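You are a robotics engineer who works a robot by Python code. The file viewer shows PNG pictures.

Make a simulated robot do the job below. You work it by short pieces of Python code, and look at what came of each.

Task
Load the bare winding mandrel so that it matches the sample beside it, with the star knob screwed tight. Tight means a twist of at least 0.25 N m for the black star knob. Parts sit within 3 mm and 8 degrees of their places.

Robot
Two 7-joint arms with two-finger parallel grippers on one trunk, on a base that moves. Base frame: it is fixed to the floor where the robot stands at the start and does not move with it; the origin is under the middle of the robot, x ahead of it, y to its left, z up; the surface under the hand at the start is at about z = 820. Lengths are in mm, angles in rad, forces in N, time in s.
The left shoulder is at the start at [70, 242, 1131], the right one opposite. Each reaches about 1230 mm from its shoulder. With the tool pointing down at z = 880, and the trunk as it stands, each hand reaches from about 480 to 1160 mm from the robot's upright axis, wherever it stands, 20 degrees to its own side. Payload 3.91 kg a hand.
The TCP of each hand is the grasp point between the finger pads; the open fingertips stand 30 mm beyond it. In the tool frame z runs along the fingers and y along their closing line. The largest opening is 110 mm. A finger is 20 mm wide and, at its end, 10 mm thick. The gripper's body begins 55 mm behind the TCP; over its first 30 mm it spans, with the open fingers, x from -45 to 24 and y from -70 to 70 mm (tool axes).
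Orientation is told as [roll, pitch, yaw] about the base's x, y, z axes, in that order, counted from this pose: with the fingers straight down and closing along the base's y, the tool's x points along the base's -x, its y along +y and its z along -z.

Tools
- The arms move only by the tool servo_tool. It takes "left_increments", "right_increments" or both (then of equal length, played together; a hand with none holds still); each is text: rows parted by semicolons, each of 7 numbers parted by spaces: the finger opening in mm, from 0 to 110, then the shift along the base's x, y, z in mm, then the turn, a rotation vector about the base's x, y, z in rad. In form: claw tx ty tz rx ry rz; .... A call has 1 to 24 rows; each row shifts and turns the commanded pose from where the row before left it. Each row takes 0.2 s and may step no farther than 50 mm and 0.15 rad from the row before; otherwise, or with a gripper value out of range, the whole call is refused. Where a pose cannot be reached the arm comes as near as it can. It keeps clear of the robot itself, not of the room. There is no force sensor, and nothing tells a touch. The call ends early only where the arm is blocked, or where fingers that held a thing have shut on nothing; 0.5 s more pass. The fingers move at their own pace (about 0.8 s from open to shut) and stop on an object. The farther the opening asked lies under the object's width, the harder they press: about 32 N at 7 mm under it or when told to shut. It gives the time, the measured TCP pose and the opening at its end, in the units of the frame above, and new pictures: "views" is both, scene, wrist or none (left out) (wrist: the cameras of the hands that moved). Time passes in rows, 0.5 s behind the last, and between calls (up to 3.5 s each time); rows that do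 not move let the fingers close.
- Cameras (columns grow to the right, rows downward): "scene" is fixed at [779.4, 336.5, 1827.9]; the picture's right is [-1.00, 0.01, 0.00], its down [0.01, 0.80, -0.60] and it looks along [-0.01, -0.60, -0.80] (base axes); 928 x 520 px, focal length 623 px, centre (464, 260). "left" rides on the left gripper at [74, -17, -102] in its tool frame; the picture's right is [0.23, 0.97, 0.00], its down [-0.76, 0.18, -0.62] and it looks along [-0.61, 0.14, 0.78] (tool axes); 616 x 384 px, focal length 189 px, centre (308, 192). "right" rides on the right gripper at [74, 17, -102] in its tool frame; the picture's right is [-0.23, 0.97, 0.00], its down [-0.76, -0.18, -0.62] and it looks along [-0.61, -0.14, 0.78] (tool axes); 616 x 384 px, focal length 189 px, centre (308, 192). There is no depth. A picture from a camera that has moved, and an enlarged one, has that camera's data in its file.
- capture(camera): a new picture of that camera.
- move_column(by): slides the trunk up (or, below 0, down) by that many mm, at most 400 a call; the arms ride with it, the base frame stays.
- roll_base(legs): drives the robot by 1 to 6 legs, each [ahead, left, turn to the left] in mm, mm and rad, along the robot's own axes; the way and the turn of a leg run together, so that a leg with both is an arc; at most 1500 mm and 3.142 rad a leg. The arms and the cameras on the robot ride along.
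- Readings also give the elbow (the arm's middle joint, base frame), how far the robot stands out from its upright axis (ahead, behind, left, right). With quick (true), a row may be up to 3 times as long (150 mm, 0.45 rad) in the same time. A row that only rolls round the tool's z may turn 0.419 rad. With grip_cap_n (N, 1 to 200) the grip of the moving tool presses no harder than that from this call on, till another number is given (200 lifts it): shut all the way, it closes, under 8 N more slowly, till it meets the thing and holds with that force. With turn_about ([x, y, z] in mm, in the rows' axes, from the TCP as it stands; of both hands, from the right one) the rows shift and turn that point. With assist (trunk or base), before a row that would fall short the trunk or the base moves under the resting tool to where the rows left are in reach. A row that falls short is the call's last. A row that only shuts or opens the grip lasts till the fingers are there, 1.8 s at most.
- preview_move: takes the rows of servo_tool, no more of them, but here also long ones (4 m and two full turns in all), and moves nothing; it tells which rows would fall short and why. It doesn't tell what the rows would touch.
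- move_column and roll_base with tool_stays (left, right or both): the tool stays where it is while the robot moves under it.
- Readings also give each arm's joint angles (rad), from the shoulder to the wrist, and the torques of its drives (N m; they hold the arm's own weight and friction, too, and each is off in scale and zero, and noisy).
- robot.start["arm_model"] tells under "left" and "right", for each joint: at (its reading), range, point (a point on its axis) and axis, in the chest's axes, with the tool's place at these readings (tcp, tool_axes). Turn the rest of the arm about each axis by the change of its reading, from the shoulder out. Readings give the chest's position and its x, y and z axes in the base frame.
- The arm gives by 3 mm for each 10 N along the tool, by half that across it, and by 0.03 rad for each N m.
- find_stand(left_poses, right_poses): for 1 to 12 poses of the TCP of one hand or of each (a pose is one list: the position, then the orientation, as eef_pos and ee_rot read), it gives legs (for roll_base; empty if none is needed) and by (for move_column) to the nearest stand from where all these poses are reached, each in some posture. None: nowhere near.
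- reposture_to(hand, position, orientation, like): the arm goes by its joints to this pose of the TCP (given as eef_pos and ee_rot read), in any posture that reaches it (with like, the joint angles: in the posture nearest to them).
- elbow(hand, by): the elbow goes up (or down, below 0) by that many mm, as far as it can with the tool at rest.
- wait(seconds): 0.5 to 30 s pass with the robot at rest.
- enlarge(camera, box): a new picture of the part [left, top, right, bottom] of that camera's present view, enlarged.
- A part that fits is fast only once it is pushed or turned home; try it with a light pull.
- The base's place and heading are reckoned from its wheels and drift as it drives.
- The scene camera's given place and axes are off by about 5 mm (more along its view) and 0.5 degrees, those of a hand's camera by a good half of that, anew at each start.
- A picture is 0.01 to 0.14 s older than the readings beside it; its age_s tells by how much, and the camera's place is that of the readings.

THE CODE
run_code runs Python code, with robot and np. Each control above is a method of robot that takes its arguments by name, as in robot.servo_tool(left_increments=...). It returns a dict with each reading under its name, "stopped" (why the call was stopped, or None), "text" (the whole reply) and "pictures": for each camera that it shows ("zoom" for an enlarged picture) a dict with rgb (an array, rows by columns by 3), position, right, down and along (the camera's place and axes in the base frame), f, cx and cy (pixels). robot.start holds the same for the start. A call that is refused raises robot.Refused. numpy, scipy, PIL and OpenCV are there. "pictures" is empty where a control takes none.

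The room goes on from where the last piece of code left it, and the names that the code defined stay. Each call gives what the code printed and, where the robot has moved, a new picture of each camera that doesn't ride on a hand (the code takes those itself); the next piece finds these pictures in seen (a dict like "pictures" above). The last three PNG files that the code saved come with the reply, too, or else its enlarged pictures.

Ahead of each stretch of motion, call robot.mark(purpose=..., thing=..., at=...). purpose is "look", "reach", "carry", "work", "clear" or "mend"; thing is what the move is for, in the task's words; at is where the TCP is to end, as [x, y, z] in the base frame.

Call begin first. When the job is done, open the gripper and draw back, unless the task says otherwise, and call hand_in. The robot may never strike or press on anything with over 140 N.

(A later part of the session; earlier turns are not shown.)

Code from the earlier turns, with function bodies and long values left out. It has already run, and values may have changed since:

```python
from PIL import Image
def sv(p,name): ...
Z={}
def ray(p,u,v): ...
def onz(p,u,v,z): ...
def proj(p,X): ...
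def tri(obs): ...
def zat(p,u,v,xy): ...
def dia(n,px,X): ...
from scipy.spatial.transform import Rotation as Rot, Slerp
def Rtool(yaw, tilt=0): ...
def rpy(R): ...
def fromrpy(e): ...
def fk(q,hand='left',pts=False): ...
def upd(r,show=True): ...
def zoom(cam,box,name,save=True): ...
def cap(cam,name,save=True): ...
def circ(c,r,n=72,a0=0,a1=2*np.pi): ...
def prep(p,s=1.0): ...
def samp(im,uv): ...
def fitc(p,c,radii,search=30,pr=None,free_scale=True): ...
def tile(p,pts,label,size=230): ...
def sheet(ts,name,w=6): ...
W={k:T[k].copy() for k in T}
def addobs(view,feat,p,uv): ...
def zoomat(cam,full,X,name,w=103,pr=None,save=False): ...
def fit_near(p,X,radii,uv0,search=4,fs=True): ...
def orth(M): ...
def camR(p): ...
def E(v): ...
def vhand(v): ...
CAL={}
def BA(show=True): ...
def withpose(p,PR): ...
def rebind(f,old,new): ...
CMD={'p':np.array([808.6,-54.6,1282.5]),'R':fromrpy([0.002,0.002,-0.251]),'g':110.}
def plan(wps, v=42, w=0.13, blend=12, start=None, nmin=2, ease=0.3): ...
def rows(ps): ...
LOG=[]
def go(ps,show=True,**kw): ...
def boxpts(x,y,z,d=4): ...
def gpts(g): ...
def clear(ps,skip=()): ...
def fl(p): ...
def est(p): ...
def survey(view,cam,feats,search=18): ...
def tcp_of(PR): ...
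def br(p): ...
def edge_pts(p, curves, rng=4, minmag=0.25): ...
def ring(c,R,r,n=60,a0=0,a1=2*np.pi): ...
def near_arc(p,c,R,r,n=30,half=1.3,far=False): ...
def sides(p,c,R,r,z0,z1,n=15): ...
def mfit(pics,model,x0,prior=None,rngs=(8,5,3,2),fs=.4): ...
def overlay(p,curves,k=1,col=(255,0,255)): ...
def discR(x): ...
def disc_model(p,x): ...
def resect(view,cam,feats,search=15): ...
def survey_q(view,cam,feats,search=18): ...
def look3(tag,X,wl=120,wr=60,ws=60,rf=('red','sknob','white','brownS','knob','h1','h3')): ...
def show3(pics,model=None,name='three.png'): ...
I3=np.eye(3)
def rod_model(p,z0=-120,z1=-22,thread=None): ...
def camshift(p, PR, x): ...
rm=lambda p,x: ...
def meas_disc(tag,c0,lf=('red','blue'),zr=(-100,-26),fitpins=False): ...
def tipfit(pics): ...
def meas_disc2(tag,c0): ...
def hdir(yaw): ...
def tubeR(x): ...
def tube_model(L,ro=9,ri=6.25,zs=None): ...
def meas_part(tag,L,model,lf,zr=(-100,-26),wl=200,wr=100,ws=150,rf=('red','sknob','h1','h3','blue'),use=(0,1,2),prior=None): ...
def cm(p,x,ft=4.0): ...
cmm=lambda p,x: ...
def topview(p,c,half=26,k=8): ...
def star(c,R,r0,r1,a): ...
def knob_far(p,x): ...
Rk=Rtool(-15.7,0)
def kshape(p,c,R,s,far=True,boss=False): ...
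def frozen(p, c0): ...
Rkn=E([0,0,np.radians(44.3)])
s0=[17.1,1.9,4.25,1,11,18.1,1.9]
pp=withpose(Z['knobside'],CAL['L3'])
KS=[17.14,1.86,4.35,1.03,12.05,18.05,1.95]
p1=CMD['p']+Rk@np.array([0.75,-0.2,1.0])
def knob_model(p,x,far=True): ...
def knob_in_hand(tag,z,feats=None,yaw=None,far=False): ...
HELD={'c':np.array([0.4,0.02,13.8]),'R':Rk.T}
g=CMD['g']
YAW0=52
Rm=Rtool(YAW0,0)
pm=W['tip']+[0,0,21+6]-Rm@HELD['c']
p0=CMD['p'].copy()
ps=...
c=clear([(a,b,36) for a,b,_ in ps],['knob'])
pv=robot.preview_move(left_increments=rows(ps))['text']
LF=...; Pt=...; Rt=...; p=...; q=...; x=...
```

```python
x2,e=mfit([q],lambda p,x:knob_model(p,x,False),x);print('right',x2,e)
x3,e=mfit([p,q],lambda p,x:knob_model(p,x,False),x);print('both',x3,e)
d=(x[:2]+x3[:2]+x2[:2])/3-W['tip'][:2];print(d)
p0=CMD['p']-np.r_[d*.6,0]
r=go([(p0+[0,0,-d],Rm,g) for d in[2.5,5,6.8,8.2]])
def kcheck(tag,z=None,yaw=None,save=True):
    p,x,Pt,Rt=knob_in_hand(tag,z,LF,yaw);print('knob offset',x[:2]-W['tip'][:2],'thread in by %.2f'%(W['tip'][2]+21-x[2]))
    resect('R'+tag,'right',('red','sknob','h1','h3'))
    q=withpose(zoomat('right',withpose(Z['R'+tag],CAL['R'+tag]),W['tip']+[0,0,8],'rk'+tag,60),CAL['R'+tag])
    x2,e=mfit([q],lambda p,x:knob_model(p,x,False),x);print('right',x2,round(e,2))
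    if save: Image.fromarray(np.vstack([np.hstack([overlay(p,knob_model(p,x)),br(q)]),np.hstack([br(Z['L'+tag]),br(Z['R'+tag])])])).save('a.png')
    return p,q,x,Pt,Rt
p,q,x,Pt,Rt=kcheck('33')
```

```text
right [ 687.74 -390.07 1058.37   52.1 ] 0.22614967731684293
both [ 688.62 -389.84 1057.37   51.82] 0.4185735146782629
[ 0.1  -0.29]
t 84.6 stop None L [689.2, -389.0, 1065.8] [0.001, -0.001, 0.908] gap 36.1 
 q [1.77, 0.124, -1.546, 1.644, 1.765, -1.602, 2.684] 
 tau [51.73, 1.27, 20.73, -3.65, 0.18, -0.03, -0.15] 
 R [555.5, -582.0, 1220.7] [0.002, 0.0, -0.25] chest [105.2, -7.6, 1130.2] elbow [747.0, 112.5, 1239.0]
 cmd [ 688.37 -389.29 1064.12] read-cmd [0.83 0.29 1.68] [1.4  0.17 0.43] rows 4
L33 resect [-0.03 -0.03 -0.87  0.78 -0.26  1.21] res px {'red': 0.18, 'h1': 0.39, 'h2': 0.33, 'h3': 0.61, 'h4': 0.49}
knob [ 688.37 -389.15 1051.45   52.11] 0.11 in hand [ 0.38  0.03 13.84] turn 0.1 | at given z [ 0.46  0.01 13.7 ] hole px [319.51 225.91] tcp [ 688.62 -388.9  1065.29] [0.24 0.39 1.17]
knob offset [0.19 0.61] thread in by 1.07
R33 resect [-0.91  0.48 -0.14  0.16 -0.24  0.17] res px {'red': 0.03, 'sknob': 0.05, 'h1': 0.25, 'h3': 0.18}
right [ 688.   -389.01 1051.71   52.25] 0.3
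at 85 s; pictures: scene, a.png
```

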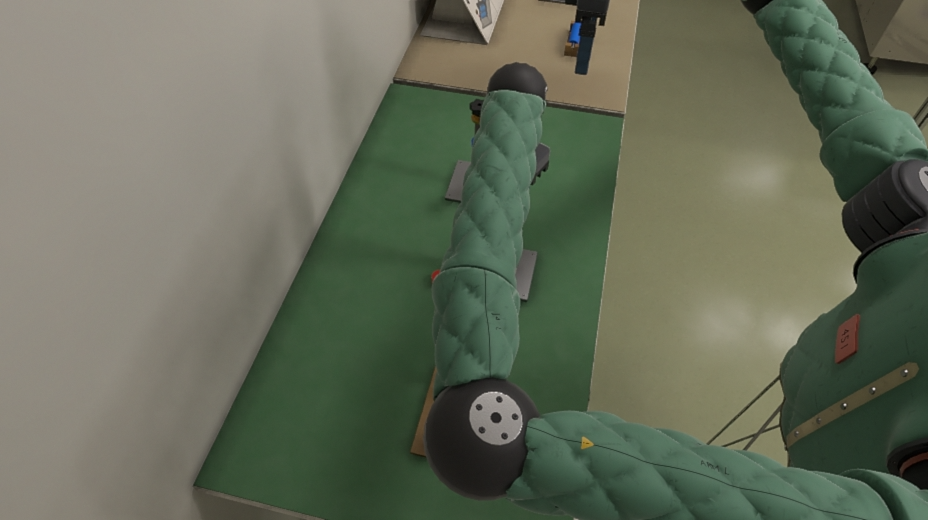

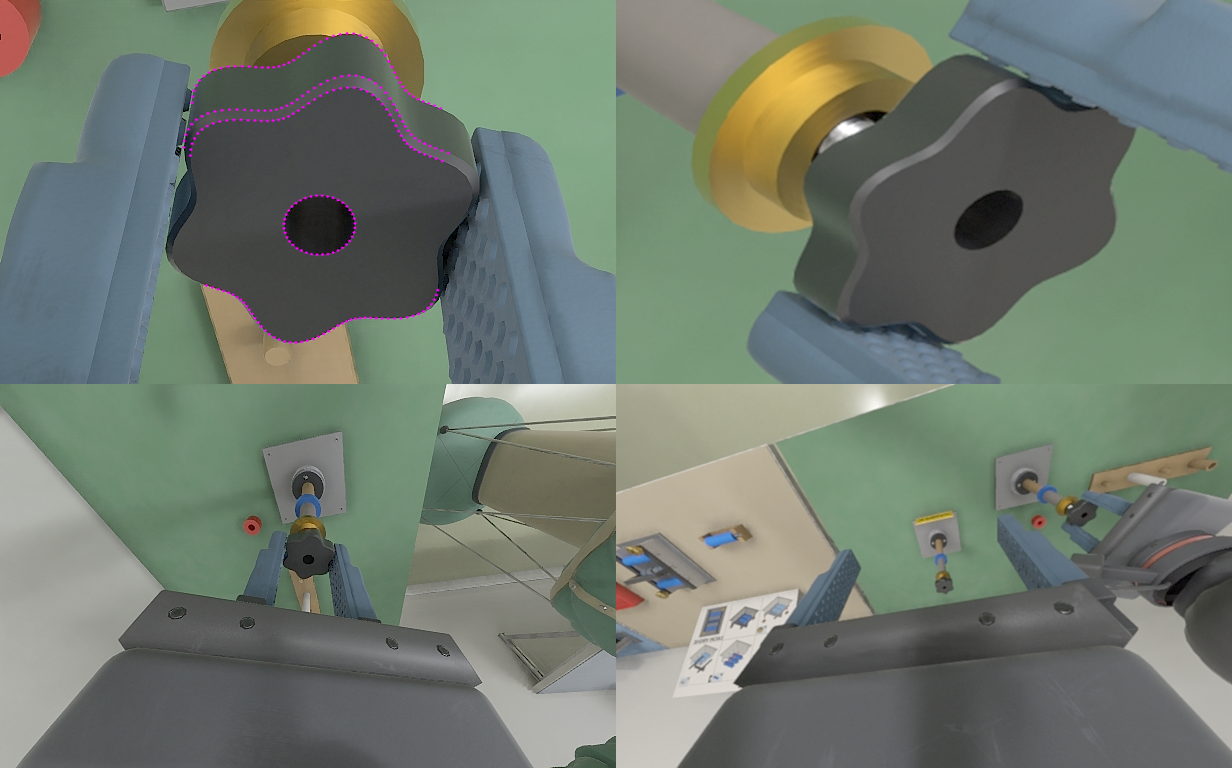

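```python
YAW=[YAW0]
def turn_rows(deg,feed=(0,0,0),g=None,rate=22.0,first=(8,),last=(14,7)):
    g=CMD['g'] if g is None else g;s=np.sign(deg);rest=abs(deg)-sum(first)-sum(last);n=int(np.ceil(rest/rate))
    steps=list(first)+[rest/n]*n+list(last);out=[];y=YAW[0];p=CMD['p'].copy()
    for i,d in enumerate(steps):
        y+=s*d
        if i<len(first): p=p+np.array(feed)/len(first)
        out.append((p.copy(),Rtool(y,0),g))
    return out,y
ps,y=turn_rows(-300,(-0.15,-0.5,-1.3),rate=17,first=(5,8),last=(12,6))
pv=robot.preview_move(left_increments=rows(ps))['text'];print(pv)
if 'every row' in pv:
    robot.mark(purpose='work',thing='black star knob: screw it on',at=fl(ps[-1][0]))
    r=go(ps);YAW[0]=y
    LF=('red','h1','h2','h3','h4','sknob','sh4')
    p,q,x,Pt,Rt=kcheck('34');print([l for l in r['text'].split('\n') if 'allow' in l])
```

```text
every row is in reach
t 89.1 stop None L [687.1, -389.8, 1062.4] [0.005, -0.004, 1.95] gap 36.1 
 q [1.62, 0.108, -1.386, 1.644, 1.632, -1.752, -2.538] 
 tau [54.01, 0.5, 21.08, -2.93, -0.71, -0.09, -0.15] 
 R [555.2, -581.8, 1220.8] [0.002, 0.0, -0.25] chest [103.5, -7.9, 1131.1] elbow [755.2, 104.5, 1166.9]
 cmd [ 688.22 -389.79 1062.82] read-cmd [-1.12 -0.01 -0.42] [ 1.85  6.13 -4.76] rows 20
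L34 resect [ 1.18  0.37 -0.59 -0.97  0.27  2.93] res px {'red': 0.14, 'h1': 0.26, 'h2': 0.32, 'h3': 0.22}
knob [ 688.57 -389.43 1048.41  111.92] 0.11 in hand [ 0.36  0.03 14.02] turn 0.1 | at given z [ 0.56 -0.   13.7 ] hole px [319.64 225.22] tcp [ 688.55 -389.09 1062.44] [ 0.32  0.69 -0.38]
knob offset [0.4  0.33] thread in by 4.11
R34 resect [-0.36  0.28 -0.18  0.94  0.51 -0.13] res px {'red': 0.06, 'sknob': 0.02, 'h1': 0.12, 'h3': 0.06}
right [ 688.27 -389.6  1049.    111.97] 0.13
["left joints allow a turn about the tool's z of: [0.349, -5.585]"]
at 89 s; pictures: scene, a.png
```

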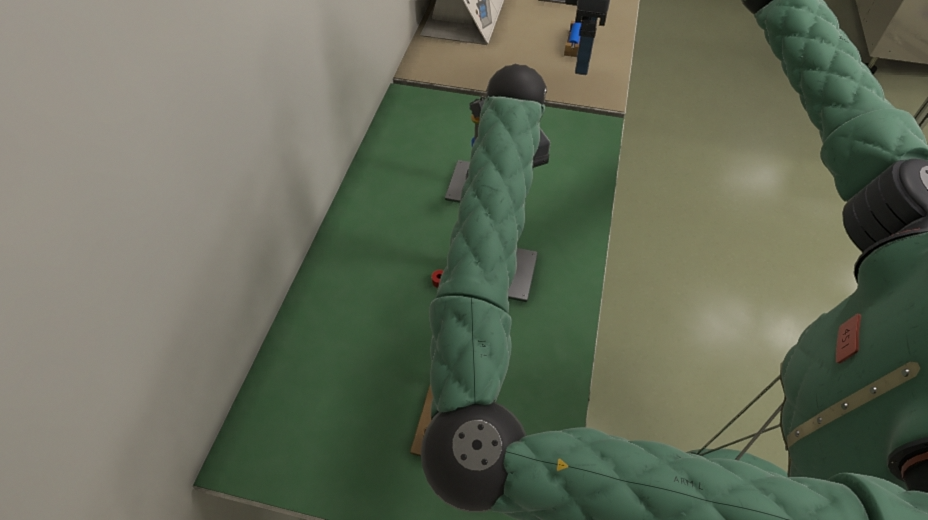

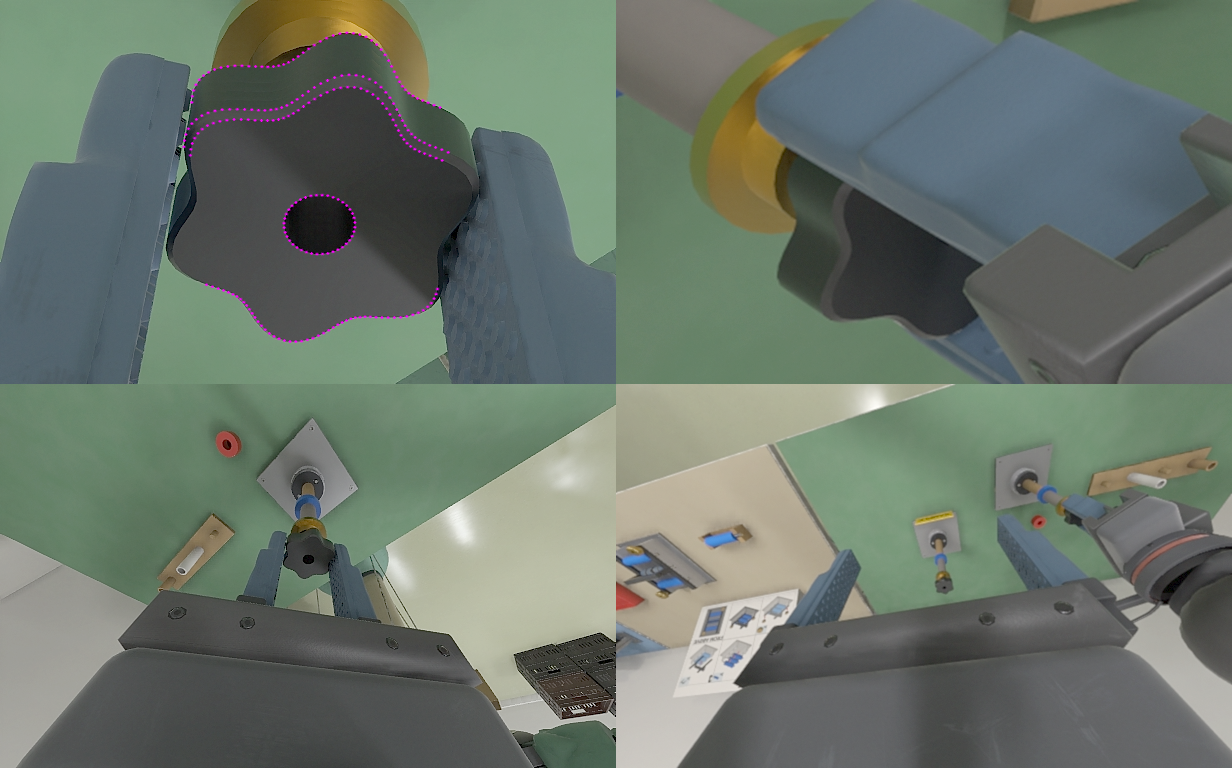

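```python
def wind_back(deg=300,feed=(0,0,0)):
    ps,y=turn_rows(deg,feed,g=52,rate=23.5,first=(8,),last=(15,))
    r=go([(CMD['p'].copy(),CMD['R'],52)]+ps);YAW[0]=y;return r
robot.mark(purpose='work',thing='black star knob: new grip for the next turn',at=fl(CMD['p']))
r=wind_back()
p,q,x,Pt,Rt=kcheck('35')
```

```text
t 92.8 stop None L [689.1, -389.1, 1062.5] [0.004, -0.002, 0.909] gap 52.1 
 q [1.759, 0.124, -1.538, 1.644, 1.758, -1.611, 2.686] 
 tau [51.29, 0.7, 20.17, -4.13, 0.09, 0.01, -0.18] 
 R [555.6, -582.0, 1220.7] [0.002, 0.0, -0.25] chest [104.6, -7.4, 1129.3] elbow [750.0, 113.9, 1232.0]
 cmd [ 688.22 -389.79 1062.82] read-cmd [ 0.88  0.69 -0.32] [4.04 1.92 1.43] rows 15
L35 resect [-0.48 -0.34  0.04  0.46 -0.34  1.22] res px {'red': 0.27, 'h1': 0.31, 'h2': 0.39, 'h3': 0.52, 'h4': 0.53}
knob [ 688.36 -389.75 1048.48   51.95] 0.18 in hand [ 0.74 -0.3  15.28] turn -0.1 | at given z [ 1.74 -0.53 13.69] hole px [317.67 216.53] tcp [ 688.6  -389.05 1063.76] [0.38 0.74 0.94]
knob offset [0.18 0.01] thread in by 4.04
R35 resect [-0.14  0.51 -0.01  0.85  1.19 -0.09] res px {'red': 0.1, 'sknob': 0.02, 'h1': 0.45, 'h3': 0.14}
right [ 688.37 -389.51 1048.88   51.94] 0.18
at 93 s; pictures: scene, a.png
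```

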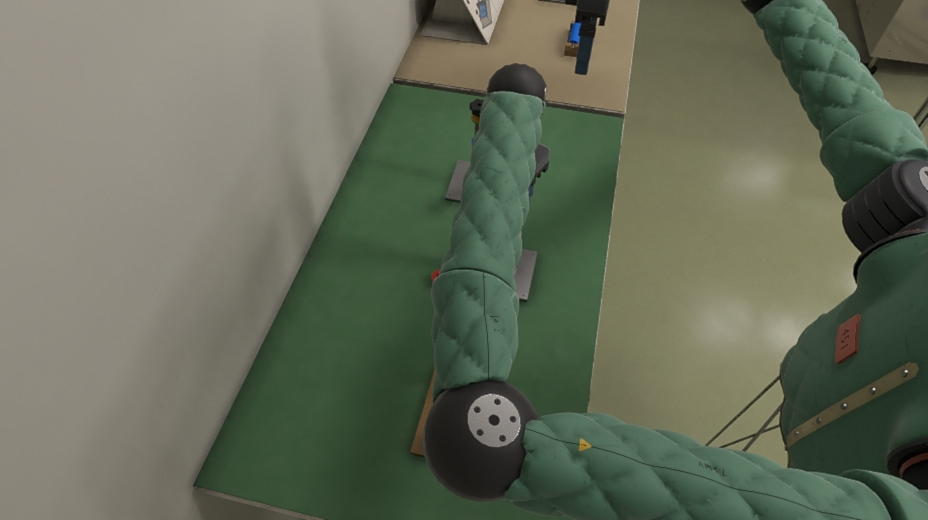

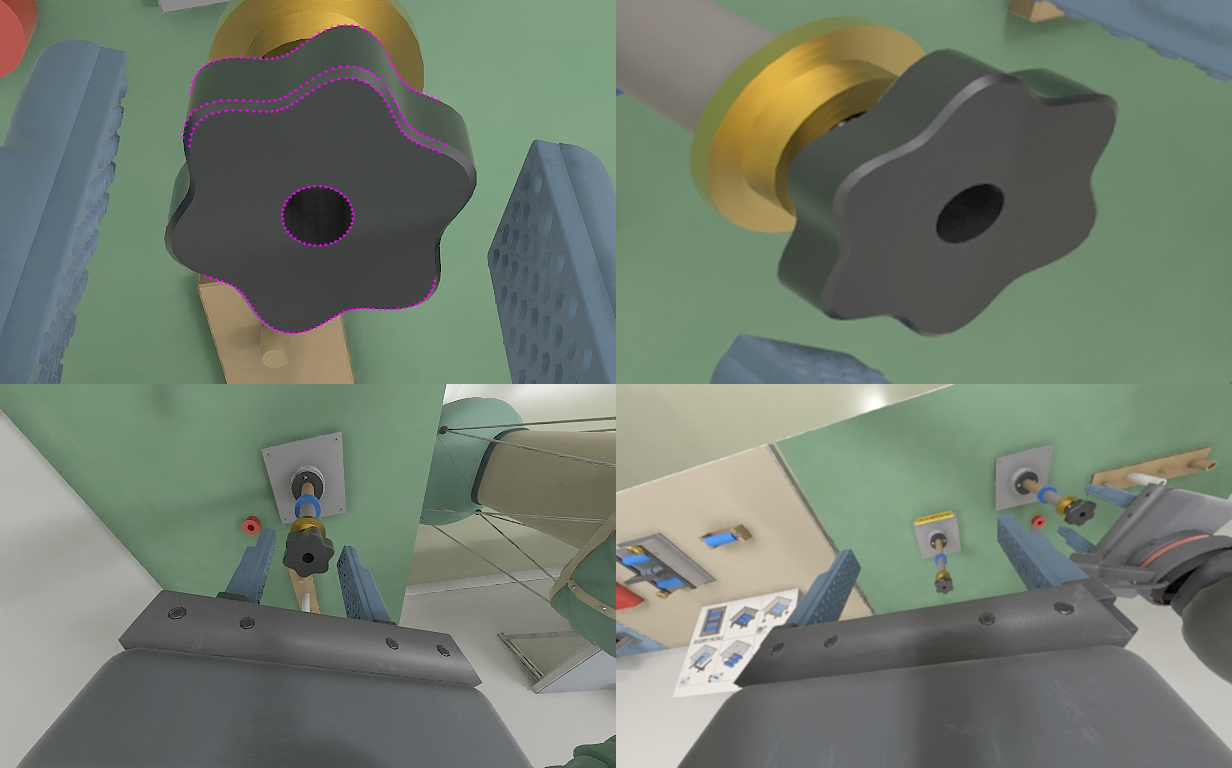

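```python
robot.mark(purpose='work',thing='black star knob: screw it down',at=fl(CMD['p']-[0,0,3]))
p1=CMD['p']+[-0.15,-0.35,-0.6];pre=[(p1,CMD['R'],43),(p1,CMD['R'],24)]
sp=CMD['p'];CMD['p']=p1;ps,y=turn_rows(-180,(0,0,-1.4),g=24,rate=20,first=(8,),last=(12,));CMD['p']=sp
r=go(pre+ps);YAW[0]=y
p,q,x,Pt,Rt=kcheck('36')
```

```text
t 96.1 stop None L [688.7, -388.9, 1061.8] [0.003, -0.002, -2.24] gap 36.2 
 q [1.649, 0.115, -1.419, 1.649, 1.651, -1.716, -0.443] 
 tau [50.93, -0.39, 19.52, -1.62, 0.48, -0.83, -0.12] 
 R [555.5, -582.1, 1220.6] [0.002, 0.0, -0.25] chest [105.6, -8.0, 1130.8] elbow [754.1, 110.0, 1180.9]
 cmd [ 688.07 -390.14 1060.82] read-cmd [0.63 1.24 0.98] [-3.43 -1.12 -5.98] rows 12
L36 resect [ 0.3  -0.24 -0.05 -2.19  1.51  0.93] res px {'red': 0.18, 'h1': 0.17, 'h2': 0.9, 'h3': 0.31, 'h4': 0.07}
knob [ 688.68 -389.36 1048.03 -128.4 ] 0.12 in hand [ 0.4   0.03 14.23] turn -0.1 | at given z [ 0.74 -0.04 13.7 ] hole px [319.67 224.  ] tcp [ 688.4  -389.58 1062.26] [0.33 0.56 1.44]
knob offset [0.5 0.4] thread in by 4.49
R36 resect [-0.95  0.84  0.14 -0.2   0.08 -0.47] res px {'red': 0.04, 'sknob': 0.07, 'h1': 0.39, 'h3': 0.27}
right [ 687.86 -389.34 1048.58 -128.2 ] 0.2
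at 96 s; pictures: scene, a.png
```

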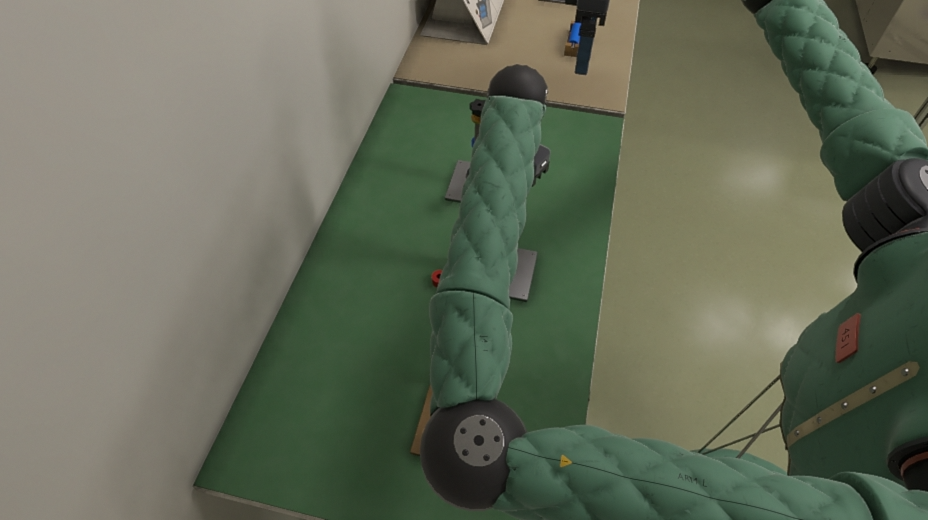

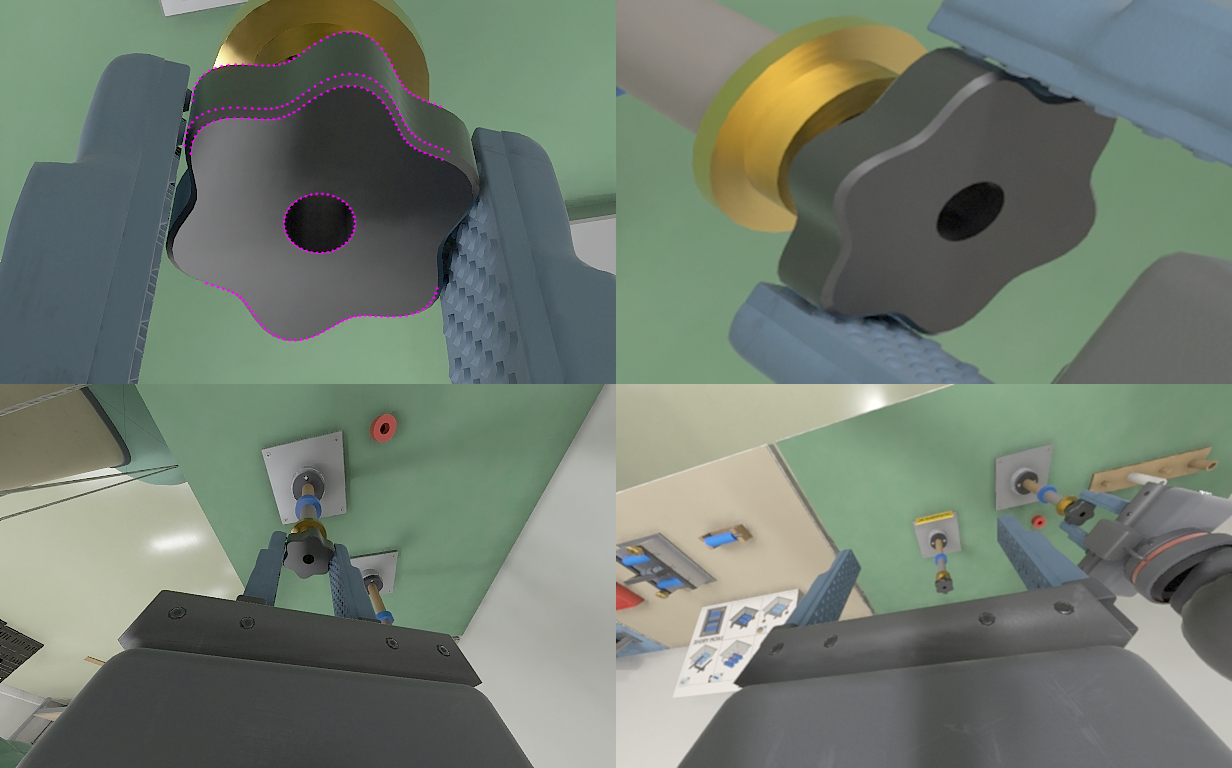

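```python
ps,y=turn_rows(-120,(0,0,0),g=24,rate=23,first=(12,),last=(14,7))
r=go(ps);YAW[0]=y
robot.mark(purpose='work',thing='black star knob: new grip for the next turn',at=fl(CMD['p']))
r=wind_back()
p,q,x,Pt,Rt=kcheck('37')
def gap_r(tag,yaw=52):
    q=withpose(Z['rk'+tag],CAL['R'+tag]);ax=W['tip'][:2]
    c,e=mfit([q],lambda p,x:cmm(p,np.r_[x,1023.1,0,0])[2:],ax)
    best=None
    for z0 in(1044.2,1046,1048,1051):
        k,e2=mfit([q],lambda p,x:knob_model(p,np.r_[c+x[2]*hdir(129)[:2],x[0],x[1]],False),[z0,yaw,0])
        if best is None or e2<best[1]: best=(k,e2)
    k,e2=best;print(tag,'gap over collar %.2f'%(k[0]-21-1023.1),'angle %.1f side %.2f'%(k[1],k[2]),round(e,2),round(e2,2));return k[0]-1044.1
for t in['33','35','36','37']: gap_r(t)
```

```text
t 97.8 stop None L [688.1, -388.4, 1061.3] [0.004, -0.003, 1.96] gap 36.2 
 q [1.613, 0.106, -1.377, 1.644, 1.625, -1.761, -2.529] 
 tau [51.25, -0.91, 19.61, -1.8, -0.15, 0.04, -0.1] 
 R [555.7, -582.0, 1220.6] [0.002, 0.0, -0.25] chest [105.3, -6.6, 1131.2] elbow [755.3, 105.6, 1157.8]
 cmd [ 688.07 -390.14 1060.82] read-cmd [0.03 1.74 0.48] [1.27 4.84 5.24] rows 7
t 101.4 stop None L [690.0, -389.5, 1062.2] [0.004, -0.002, 0.911] gap 52.2 
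 q [1.758, 0.12, -1.538, 1.641, 1.754, -1.611, 2.686] 
 tau [51.48, 1.31, 20.5, -3.55, 0.09, 0.06, -0.25] 
 R [555.5, -582.1, 1220.8] [0.002, 0.0, -0.25] chest [105.4, -7.9, 1129.8] elbow [748.4, 111.9, 1232.2]
 cmd [ 688.07 -390.14 1060.82] read-cmd [1.93 0.64 1.38] [4.04 1.93 3.43] rows 15
L37 resect [-0.36 -0.49 -0.3   0.73  0.61  1.09] res px {'red': 0.29, 'h1': 0.37, 'h2': 0.45, 'h3': 0.44, 'h4': 0.65}
knob [ 688.55 -389.45 1047.67   52.08] 0.15 in hand [-0.04  0.93 14.22] turn -0.1 | at given z [ 0.3   0.85 13.7 ] hole px [325.89 228.24] tcp [ 689.31 -390.11 1061.88] [1.23 0.02 1.06]
knob offset [0.37 0.31] thread in by 4.85
R37 resect [-0.95  0.56 -0.1   0.11 -0.22  0.06] res px {'red': 0.04, 'sknob': 0.06, 'h1': 0.22, 'h3': 0.18}
right [ 687.9  -389.43 1047.98   52.17] 0.2
33 gap over collar 8.69 angle 52.2 side 0.76 0.2 0.28
35 gap over collar -0.75 angle 56.1 side 1.02 0.1 0.17
36 gap over collar 5.04 angle 51.8 side 0.46 0.19 0.19
37 gap over collar 4.57 angle 52.2 side 0.45 0.15 0.2
at 101 s; pictures: scene, a.png
```

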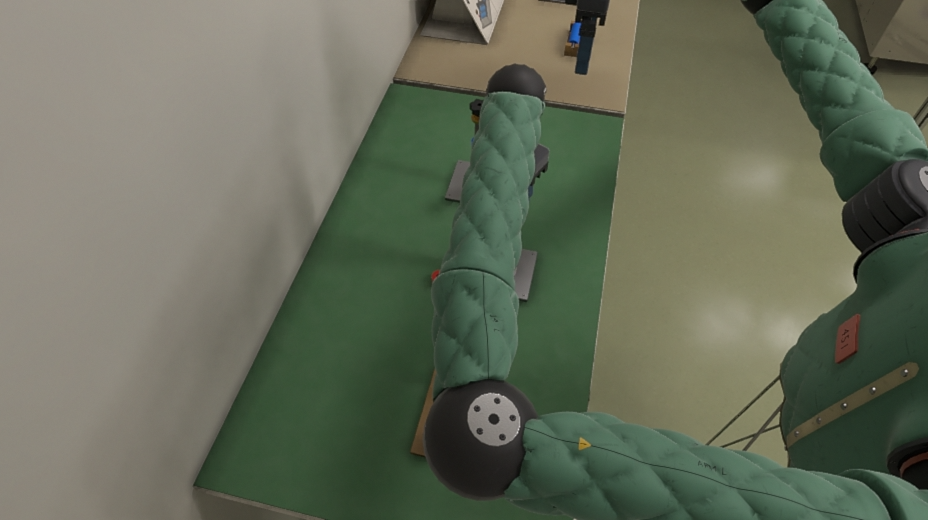

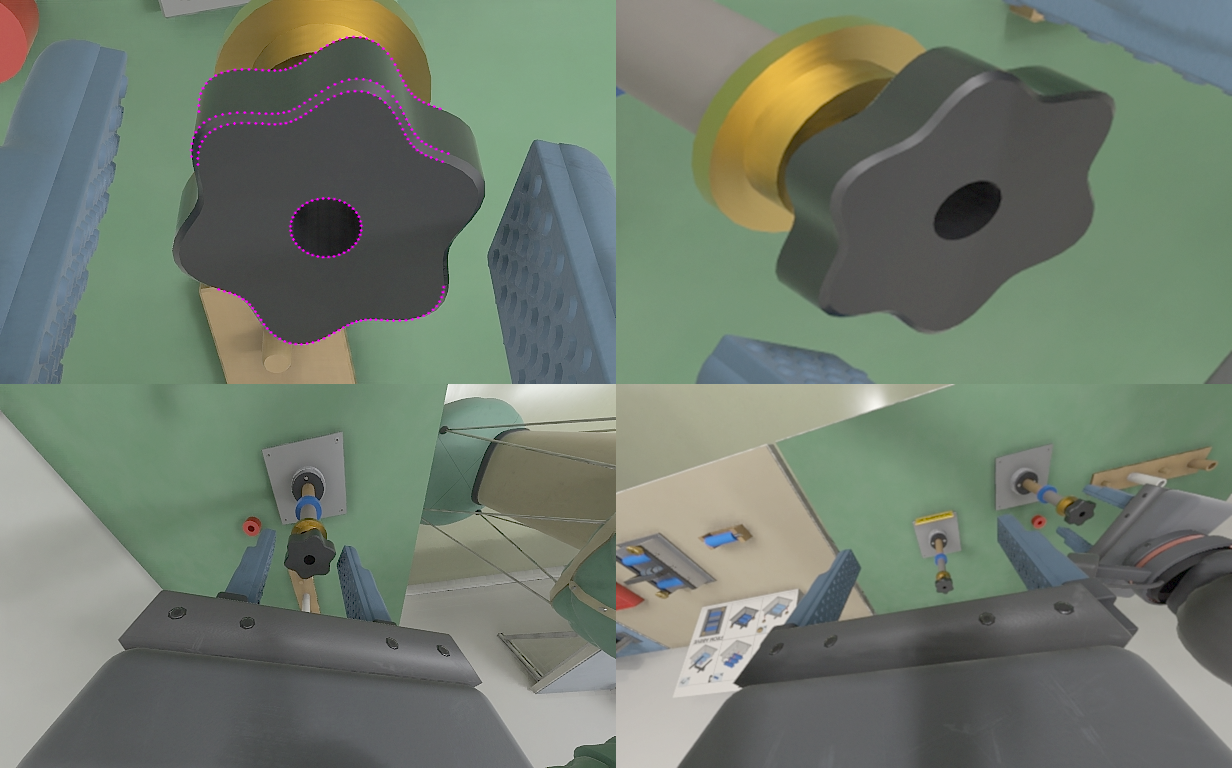

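```python
def grip_turn(deg,feed=1.0,adj=(0,0,0),rate=23,last=(14,7)):
    p1=CMD['p']+np.array(adj);pre=[(p1,CMD['R'],43),(p1,CMD['R'],24)] if any(adj) else [(p1,CMD['R'],24)]
    robot.mark(purpose='work',thing='black star knob: screw it down',at=fl(p1-[0,0,feed]))
    sp=CMD['p'];CMD['p']=p1;ps,y=turn_rows(-deg,(0,0,-feed),g=24,rate=rate,first=(8,),last=last);CMD['p']=sp
    r=go(pre+ps);YAW[0]=y;return r
def regrip():
    robot.mark(purpose='work',thing='black star knob: new grip for the next turn',at=fl(CMD['p']));return wind_back()
def yaw_lag(r): return Rot.from_matrix(fromrpy(r['left_ee_rot'])@CMD['R'].T).as_rotvec()[2]
for i,tag in enumerate(['38','39']):
    r=grip_turn(300,0.95,(-0.3,0.2,0) if i==0 else (0,0,0))
    if r['stopped'] or abs(r['left_joint torques'][6]+0.15)>.15 or abs(yaw_lag(r))>.025: print('resists');break
    r=regrip()
    p,q,x,Pt,Rt=kcheck(tag)
    if abs(x[3]-52)>3: break
```

```text
t 105.7 stop None L [689.3, -388.8, 1060.8] [0.002, 0.002, 1.952] gap 36.3 
 q [1.607, 0.108, -1.377, 1.651, 1.614, -1.756, -2.534] 
 tau [52.59, -2.74, 20.89, 1.02, 0.99, -0.58, -0.12] 
 R [555.6, -582.2, 1220.5] [0.002, 0.0, -0.25] chest [106.2, -8.2, 1134.6] elbow [756.6, 106.2, 1159.9]
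 cmd [ 687.77 -389.94 1059.87] read-cmd [1.53 1.14 0.93] [-2.6   1.11 -2.77] rows 17
t 109.3 stop None L [689.1, -388.7, 1060.9] [0.006, 0.0, 0.91] gap 51.9 
 q [1.752, 0.122, -1.534, 1.642, 1.751, -1.613, 2.688] 
 tau [51.65, 0.96, 20.67, -3.45, 0.09, 0.04, -0.19] 
 R [555.4, -582.1, 1220.7] [0.002, 0.0, -0.25] chest [104.8, -8.5, 1129.0] elbow [747.6, 113.0, 1228.7]
 cmd [ 687.77 -389.94 1059.87] read-cmd [1.33 1.24 1.03] [3.69 4.73 2.43] rows 15
L38 resect [-0.45 -0.2  -0.43  0.42 -0.29  0.93] res px {'red': 0.25, 'h1': 0.41, 'h2': 0.37, 'h3': 0.6, 'h4': 0.46}
knob [ 688.44 -389.59 1046.5    51.68] 0.11 in hand [-0.19  0.06 14.17] turn -0.5 | at given z [ 0.12 -0.02 13.7 ] hole px [318.69 228.15] tcp [ 688.43 -389.83 1060.68] [0.65 0.11 0.8 ]
knob offset [0.26 0.17] thread in by 6.02
R38 resect [-0.34  0.75  0.2   0.64  1.18 -1.18] res px {'red': 0.11, 'sknob': 0.02, 'h1': 0.52, 'h3': 0.22}
right [ 688.24 -389.44 1047.14   51.64] 0.18
t 113.1 stop None L [688.8, -389.0, 1059.2] [0.001, -0.004, 1.957] gap 36.3 
 q [1.613, 0.106, -1.382, 1.646, 1.621, -1.758, -2.529] 
 tau [52.87, -3.84, 21.84, 0.4, 0.59, 0.2, -0.15] 
 R [555.8, -582.0, 1220.5] [0.002, 0.0, -0.25] chest [106.0, -8.3, 1130.5] elbow [752.8, 101.4, 1162.4]
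 cmd [ 687.77 -389.94 1058.92] read-cmd [1.03 0.94 0.28] [3.33 2.43 2.23] rows 16
t 117.0 stop None L [688.4, -389.0, 1059.6] [0.004, -0.001, 0.908] gap 52.1 
 q [1.752, 0.122, -1.536, 1.644, 1.747, -1.611, 2.688] 
 tau [51.8, 0.99, 20.77, -3.53, 0.08, 0.03, -0.18] 
 R [555.5, -582.4, 1220.7] [0.004, 0.0, -0.25] chest [105.2, -8.1, 1129.4] elbow [747.4, 112.5, 1229.8]
 cmd [ 687.77 -389.94 1058.92] read-cmd [0.63 0.94 0.68] [3.25 2.54 0.43] rows 15
L39 resect [ 0.01 -0.14 -0.67  0.2   0.21  0.39] res px {'red': 0.13, 'h1': 0.35, 'h2': 0.41, 'h3': 0.53, 'h4': 0.33}
knob [ 688.57 -389.49 1045.44   51.51] 0.1 in hand [-0.54 -0.05 14.05] turn -0.4 | at given z [-0.31 -0.09 13.7 ] hole px [317.33 230.87] tcp [ 688.22 -389.93 1059.5 ] [0.45 0.01 0.57]
knob offset [0.4  0.28] thread in by 7.08
R39 resect [-0.21  0.3  -0.16  0.28  1.37 -0.2 ] res px {'red': 0.12, 'sknob': 0.03, 'h1': 0.48, 'h3': 0.13}
right [ 688.45 -389.47 1045.49   51.51] 0.19
at 117 s; pictures: scene, a.png
```

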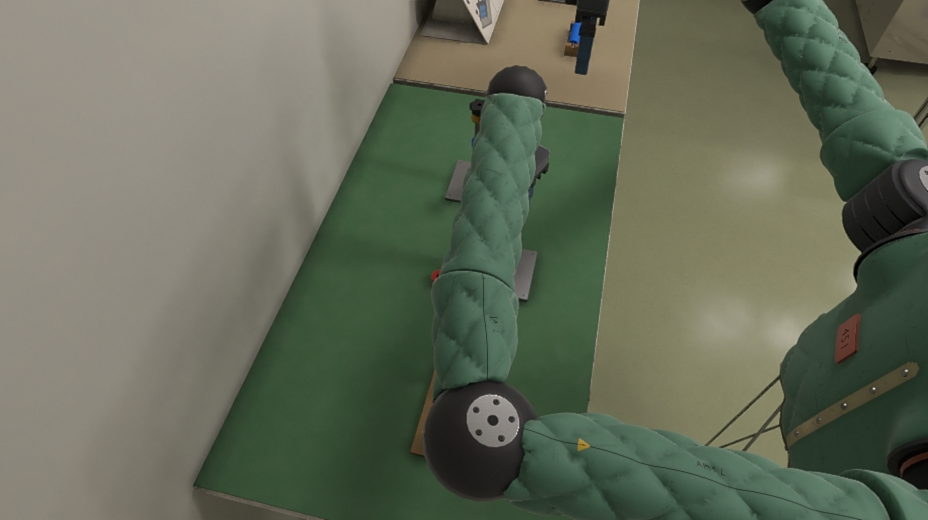

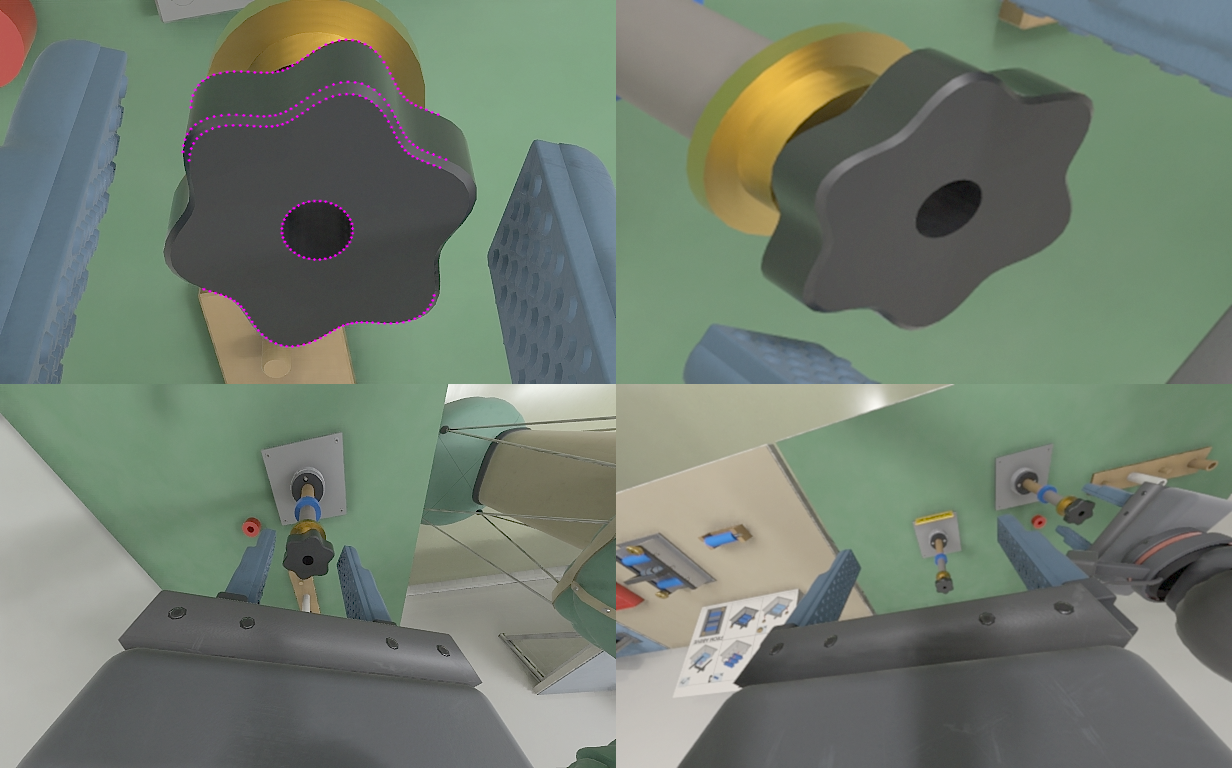

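```python
base=np.mean([r['left_joint torques'][6] for c,r in LOG[-16:]]);sd=np.std([r['left_joint torques'][6] for c,r in LOG[-16:]]);print('free-running wrist torque',base,sd)
def felt(r): return r['left_joint torques'][6]-base
def rep(r): print('yaw',round(YAW[0],1),'twist %.2f'%felt(r),'lag %.3f'%yaw_lag(r),'gap',r['left_finger_gap'],r['stopped'])
def resists(r): return bool(r['stopped']) or abs(felt(r))>.13 or abs(yaw_lag(r))>.02 or r['left_finger_gap']>37
def step(*ds):
    ps=[];y=YAW[0]
    for d in ds: y-=d;ps.append((CMD['p'].copy(),Rtool(y,0),CMD['g']))
    r=go(ps,False);YAW[0]=y;rep(r);return r
r=grip_turn(210,0.6,(0.5,0.3,0),last=(14,));rep(r)
while not resists(r) and YAW[0]>-247: r=step(15,15)
p,q,x,Pt,Rt=kcheck('40')
```

```text
free-running wrist torque -0.163125 0.03617988909601576
t 120.8 stop None L [689.2, -390.3, 1060.0] [0.006, -0.003, -2.765] gap 36.4 
 q [1.641, 0.113, -1.41, 1.649, 1.644, -1.723, -0.967] 
 tau [52.98, 2.46, 21.22, -3.11, -0.33, -0.57, -0.2] 
 R [555.6, -582.1, 1220.7] [0.002, 0.0, -0.25] chest [105.1, -8.2, 1129.8] elbow [753.7, 106.0, 1174.2]
 cmd [ 688.27 -389.64 1058.32] read-cmd [ 0.93 -0.66  1.68] [-6.68  0.56 -7.37] rows 13
yaw -158.0 twist -0.04 lag -0.007 gap 36.4 None
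 cmd [ 688.27 -389.64 1058.32] read-cmd [ 0.93 -0.26  1.58] [-4.81  1.69 -0.96] rows 2
yaw -188.0 twist -0.08 lag -0.001 gap 36.4 None
 cmd [ 688.27 -389.64 1058.32] read-cmd [-0.37  1.04  0.38] [-1.62  7.64 -7.35] rows 2
yaw -218.0 twist -0.02 lag -0.007 gap 36.4 None
 cmd [ 688.27 -389.64 1058.32] read-cmd [-0.07  1.14  0.28] [ 3.71  6.87 -4.75] rows 2
yaw -248.0 twist -0.04 lag -0.005 gap 36.4 None
L40 resect [ 0.16  0.11  0.29 -0.92  0.42 -0.44] res px {'red': 0.16, 'h1': 0.69, 'h2': 0.42, 'h3': 1.12}
knob [ 688.38 -389.21 1044.33  111.34] 0.11 in hand [ 0.51  0.05 14.69] turn -0.3 | at given z [ 1.14 -0.09 13.69] hole px [319.99 221.25] tcp [ 688.32 -388.76 1059.02] [0.05 0.88 0.7 ]
knob offset [0.21 0.55] thread in by 8.19
R40 resect [-0.73  0.37 -0.18  0.27  0.08  0.34] res px {'red': 0.19, 'sknob': 0.05, 'h1': 0.17, 'h3': 0.04}
right [ 687.98 -389.54 1044.83  111.53] 0.17
at 123 s; pictures: scene, a.png
```

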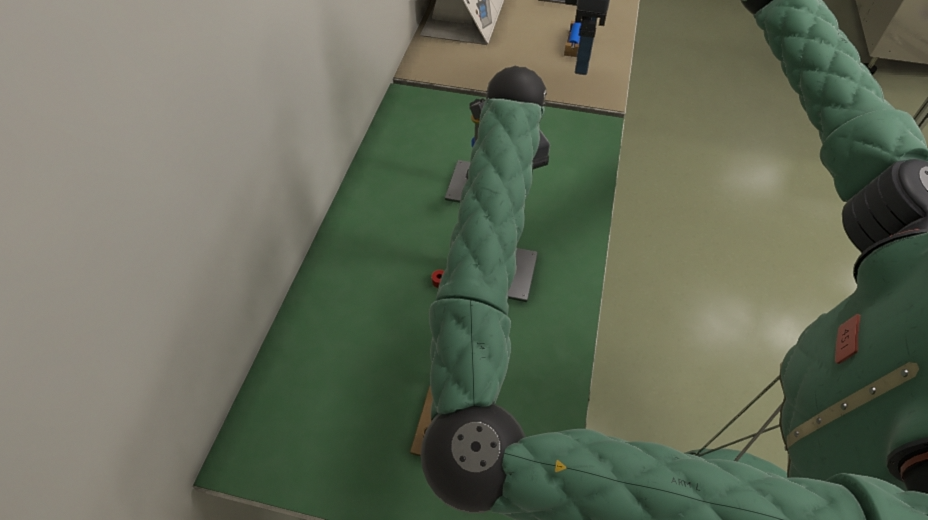

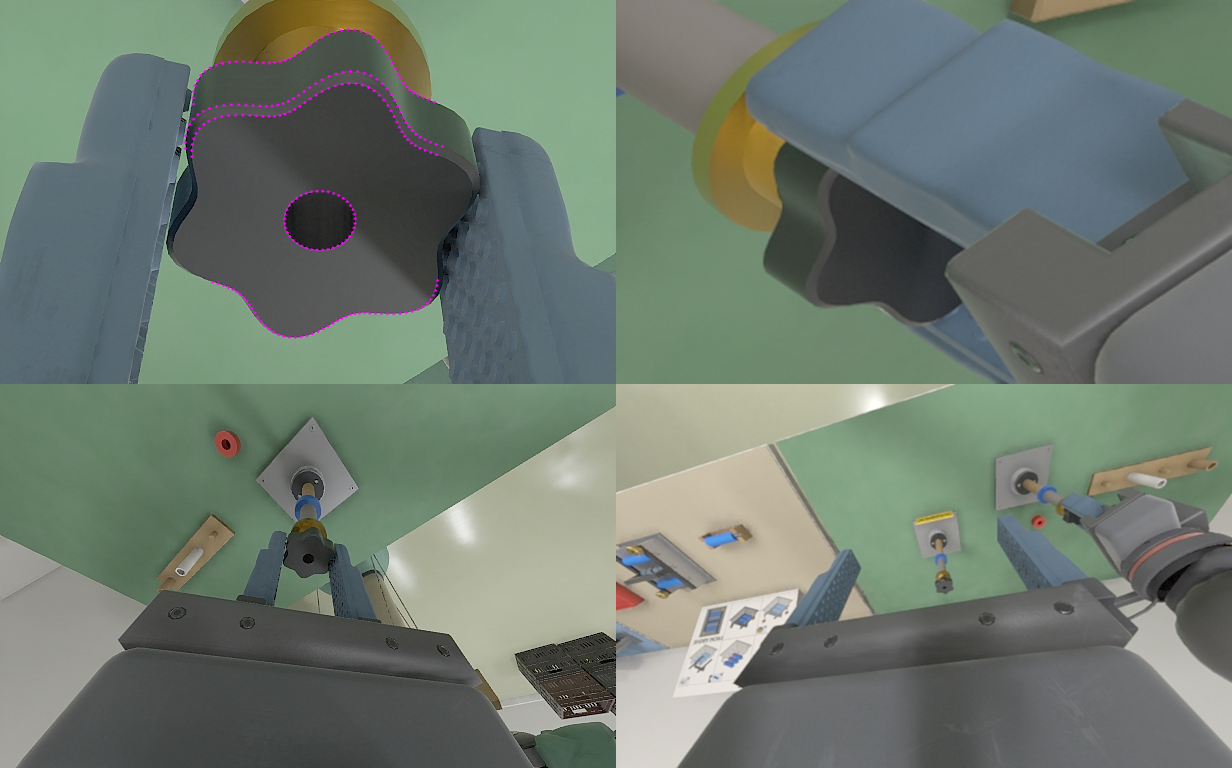

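```python
robot.mark(purpose='work',thing='black star knob: new grip for the last turn',at=fl(CMD['p']))
r=wind_back(240,(0,0,-0.6))
p,q,x,Pt,Rt=kcheck('41',save=False)
robot.mark(purpose='work',thing='black star knob: screw it tight',at=fl(CMD['p']))
y=YAW[0];p1=CMD['p'].copy()
r=go([(p1,CMD['R'],24),(p1,Rtool(y-12,0),24),(p1,Rtool(y-28,0),24)],False);YAW[0]=y-28;rep(r)
while not resists(r) and YAW[0]>-240: r=step(13,12)
p,q,x,Pt,Rt=kcheck('42');print(r['left_joint torques'])
```

```text
t 126.4 stop None L [689.1, -389.6, 1058.6] [0.005, 0.0, -0.139] gap 52.2 
 q [1.7, 0.12, -1.482, 1.646, 1.7, -1.665, 1.648] 
 tau [52.0, -0.12, 20.51, -2.9, 0.17, -0.04, -0.18] 
 R [555.5, -582.1, 1220.6] [0.002, 0.0, -0.25] chest [105.5, -8.3, 1131.0] elbow [752.9, 110.8, 1205.8]
 cmd [ 688.27 -389.64 1057.72] read-cmd [0.83 0.04 0.88] [ 4.95 -0.69  0.63] rows 13
L41 resect [-0.67  0.86 -0.24 -0.79 -2.24  0.22] res px {'h1': 0.54, 'h2': 0.59, 'h3': 0.53, 'h4': 0.68, 'sknob': 0.06, 'sh4': 0.48}
knob [ 688.02 -389.48 1044.58   -8.3 ] 0.1 in hand [ 0.56 -0.64 14.65] turn -0.3 | at given z [ 1.18 -0.78 13.7 ] hole px [314.62 219.93] tcp [ 688.64 -388.97 1059.24] [0.37 0.66 1.52]
knob offset [-0.15  0.29] thread in by 7.94
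R41 resect [-0.35  0.35 -0.17  0.84  0.7  -0.21] res px {'red': 0.07, 'sknob': 0.02, 'h1': 0.14, 'h3': 0.08}
right [ 688.38 -389.45 1044.62   -8.29] 0.13
 cmd [ 688.27 -389.64 1057.72] read-cmd [-0.47  0.44  1.28] [-5.81  0.51  2.31] rows 3
yaw -36.0 twist 0.11 lag 0.002 gap 36.2 None
 cmd [ 688.27 -389.64 1057.72] read-cmd [-0.27  0.54  1.18] [-4.08  1.16  2.65] rows 2
yaw -61.0 twist -0.05 lag 0.003 gap 36.2 None
 cmd [ 688.27 -389.64 1057.72] read-cmd [0.03 0.64 1.08] [-3.21  2.78  2.98] rows 2
yaw -86.0 twist 0.09 lag 0.003 gap 36.2 None
 cmd [ 688.27 -389.64 1057.72] read-cmd [0.13 0.84 1.38] [1.43 3.74 1.32] rows 2
yaw -111.0 twist -0.02 lag 0.001 gap 36.2 None
 cmd [ 688.27 -389.64 1057.72] read-cmd [0.33 0.64 1.28] [2.16 2.09 1.65] rows 2
yaw -136.0 twist -0.08 lag 0.002 gap 36.2 None
 cmd [ 688.27 -389.64 1057.72] read-cmd [0.43 0.34 1.18] [1.56 1.6  0.98] rows 2
yaw -161.0 twist -0.03 lag 0.001 gap 36.2 None
 cmd [ 688.27 -389.64 1057.72] read-cmd [0.53 0.44 0.68] [ 1.99 -0.21 -3.87] rows 2
yaw -186.0 twist -0.03 lag -0.004 gap 36.2 None
 cmd [ 688.27 -389.64 1057.72] read-cmd [0.43 0.14 0.58] [ 3.08 -0.7  -7.54] rows 2
yaw -211.0 twist 0.05 lag -0.008 gap 36.2 None
 cmd [ 688.27 -389.64 1057.72] read-cmd [ 0.23 -0.06  0.48] [-0.27 -1.39 -2.21] rows 2
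yaw -236.0 twist 0.18 lag -0.002 gap 36.2 None
L42 resect [ 0.22  0.36 -0.31 -1.33 -0.67  2.17] res px {'red': 0.23, 'h1': 0.68, 'h2': 0.27, 'h3': 0.49, 'h4': 16.03}
knob [ 688.11 -389.11 1043.42  123.22] 0.2 in hand [-0.71 -0.01 14.94] turn -0.7 | at given z [ 0.1  -0.19 13.7 ] hole px [317.31 228.01] tcp [ 688.46 -389.69 1058.37] [ 0.19 -0.06  0.64]
knob offset [-0.06  0.65] thread in by 9.10
R42 resect [-0.96  0.8   0.14  0.03  0.09 -0.46] res px {'red': 0.04, 'sknob': 0.06, 'h1': 0.38, 'h3': 0.27}
right [ 691.75 -385.6  1036.13  126.33] 0.7
[52.34, -0.41, 20.66, -0.75, 0.28, -0.63, 0.02]
at 134 s; pictures: scene, a.png
```

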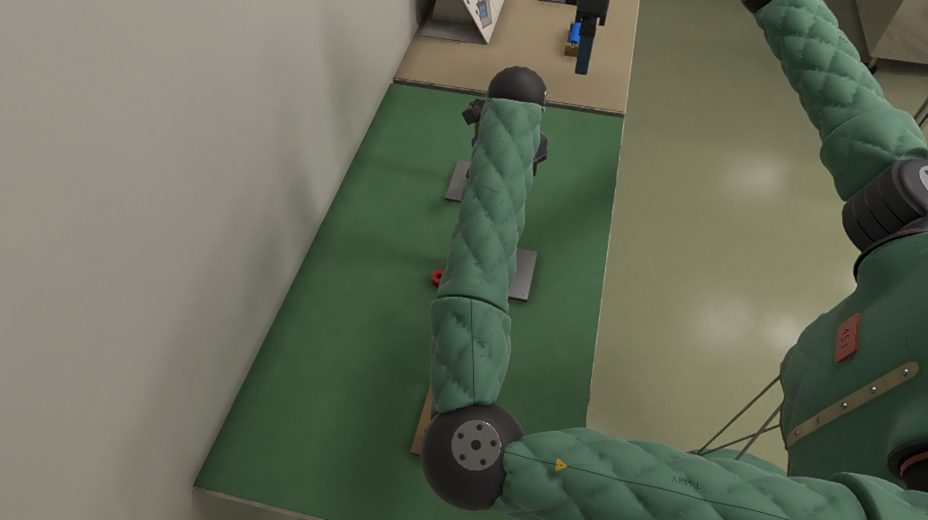

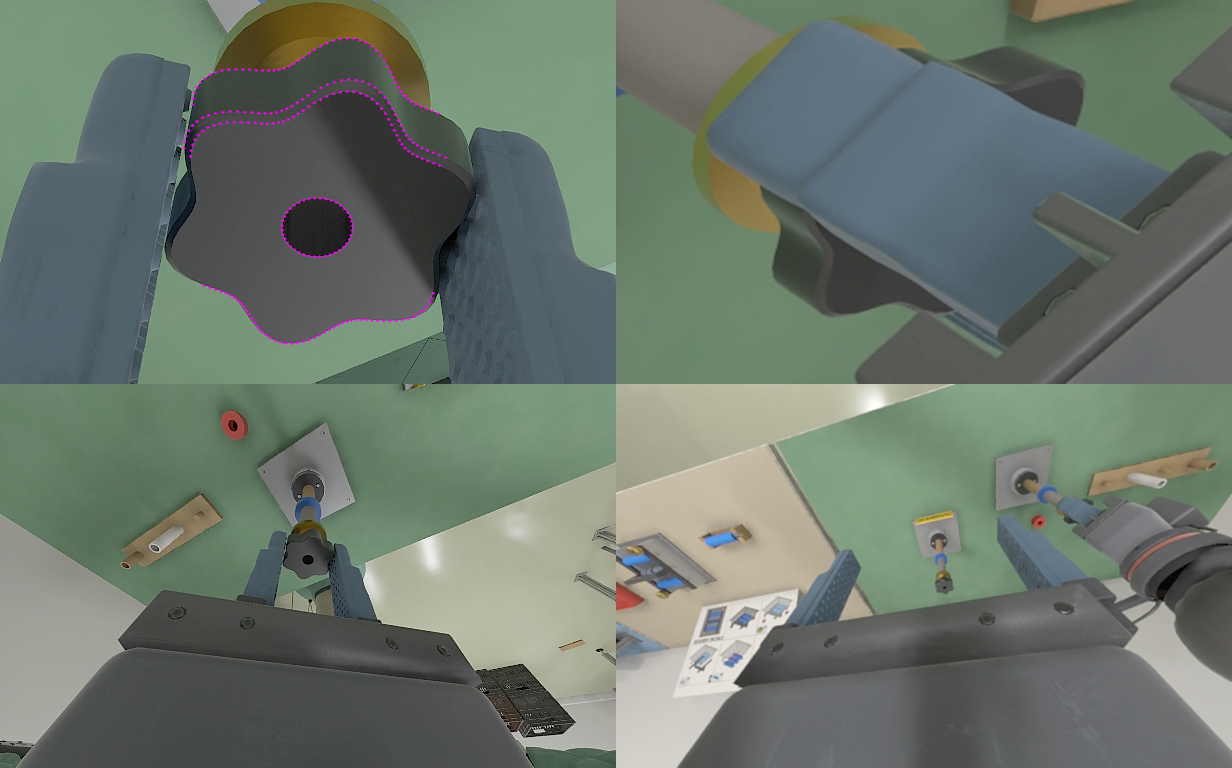

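```python
r=step(11,9);print(r['left_joint torques'],r['left_joint angles'],[l for l in r['text'].split('\n') if 'allow' in l])
LF=('red','h1','h2','h3','sknob','sh4')
p,q,x,Pt,Rt=kcheck('43')
```

```text
cmd [ 688.27 -389.64 1057.72] read-cmd [ 0.03 -0.06  0.48] [-0.49 -2.18 -4.14] rows 2
yaw -256.0 twist -0.08 lag -0.004 gap 36.2 None
[51.28, -0.28, 19.69, -0.81, 0.41, -0.68, -0.24] [1.611, 0.108, -1.382, 1.648, 1.616, -1.756, -2.677] ["left joints allow a turn about the tool's z of: [0.175, -5.76]"]
L43 resect [-0.31 -0.24 -0.51 -0.75  0.45  0.32] res px {'red': 0.15, 'h1': 0.42, 'h2': 0.19, 'h3': 0.15}
knob [ 688.45 -389.24 1043.47  102.88] 0.19 in hand [-0.69 -0.02 14.9 ] turn -0.8 | at given z [ 0.1  -0.18 13.7 ] hole px [317.36 228.02] tcp [ 688.56 -389.9  1058.37] [ 0.29 -0.26  0.65]
knob offset [0.28 0.53] thread in by 9.05
R43 resect [-0.03  0.49  0.07  1.22  1.51 -1.02] res px {'red': 0.17, 'sknob': 0.01, 'h1': 0.44, 'h3': 0.32}
right [ 688.51 -389.47 1043.99  103.  ] 0.18
at 135 s; pictures: scene, a.png
```

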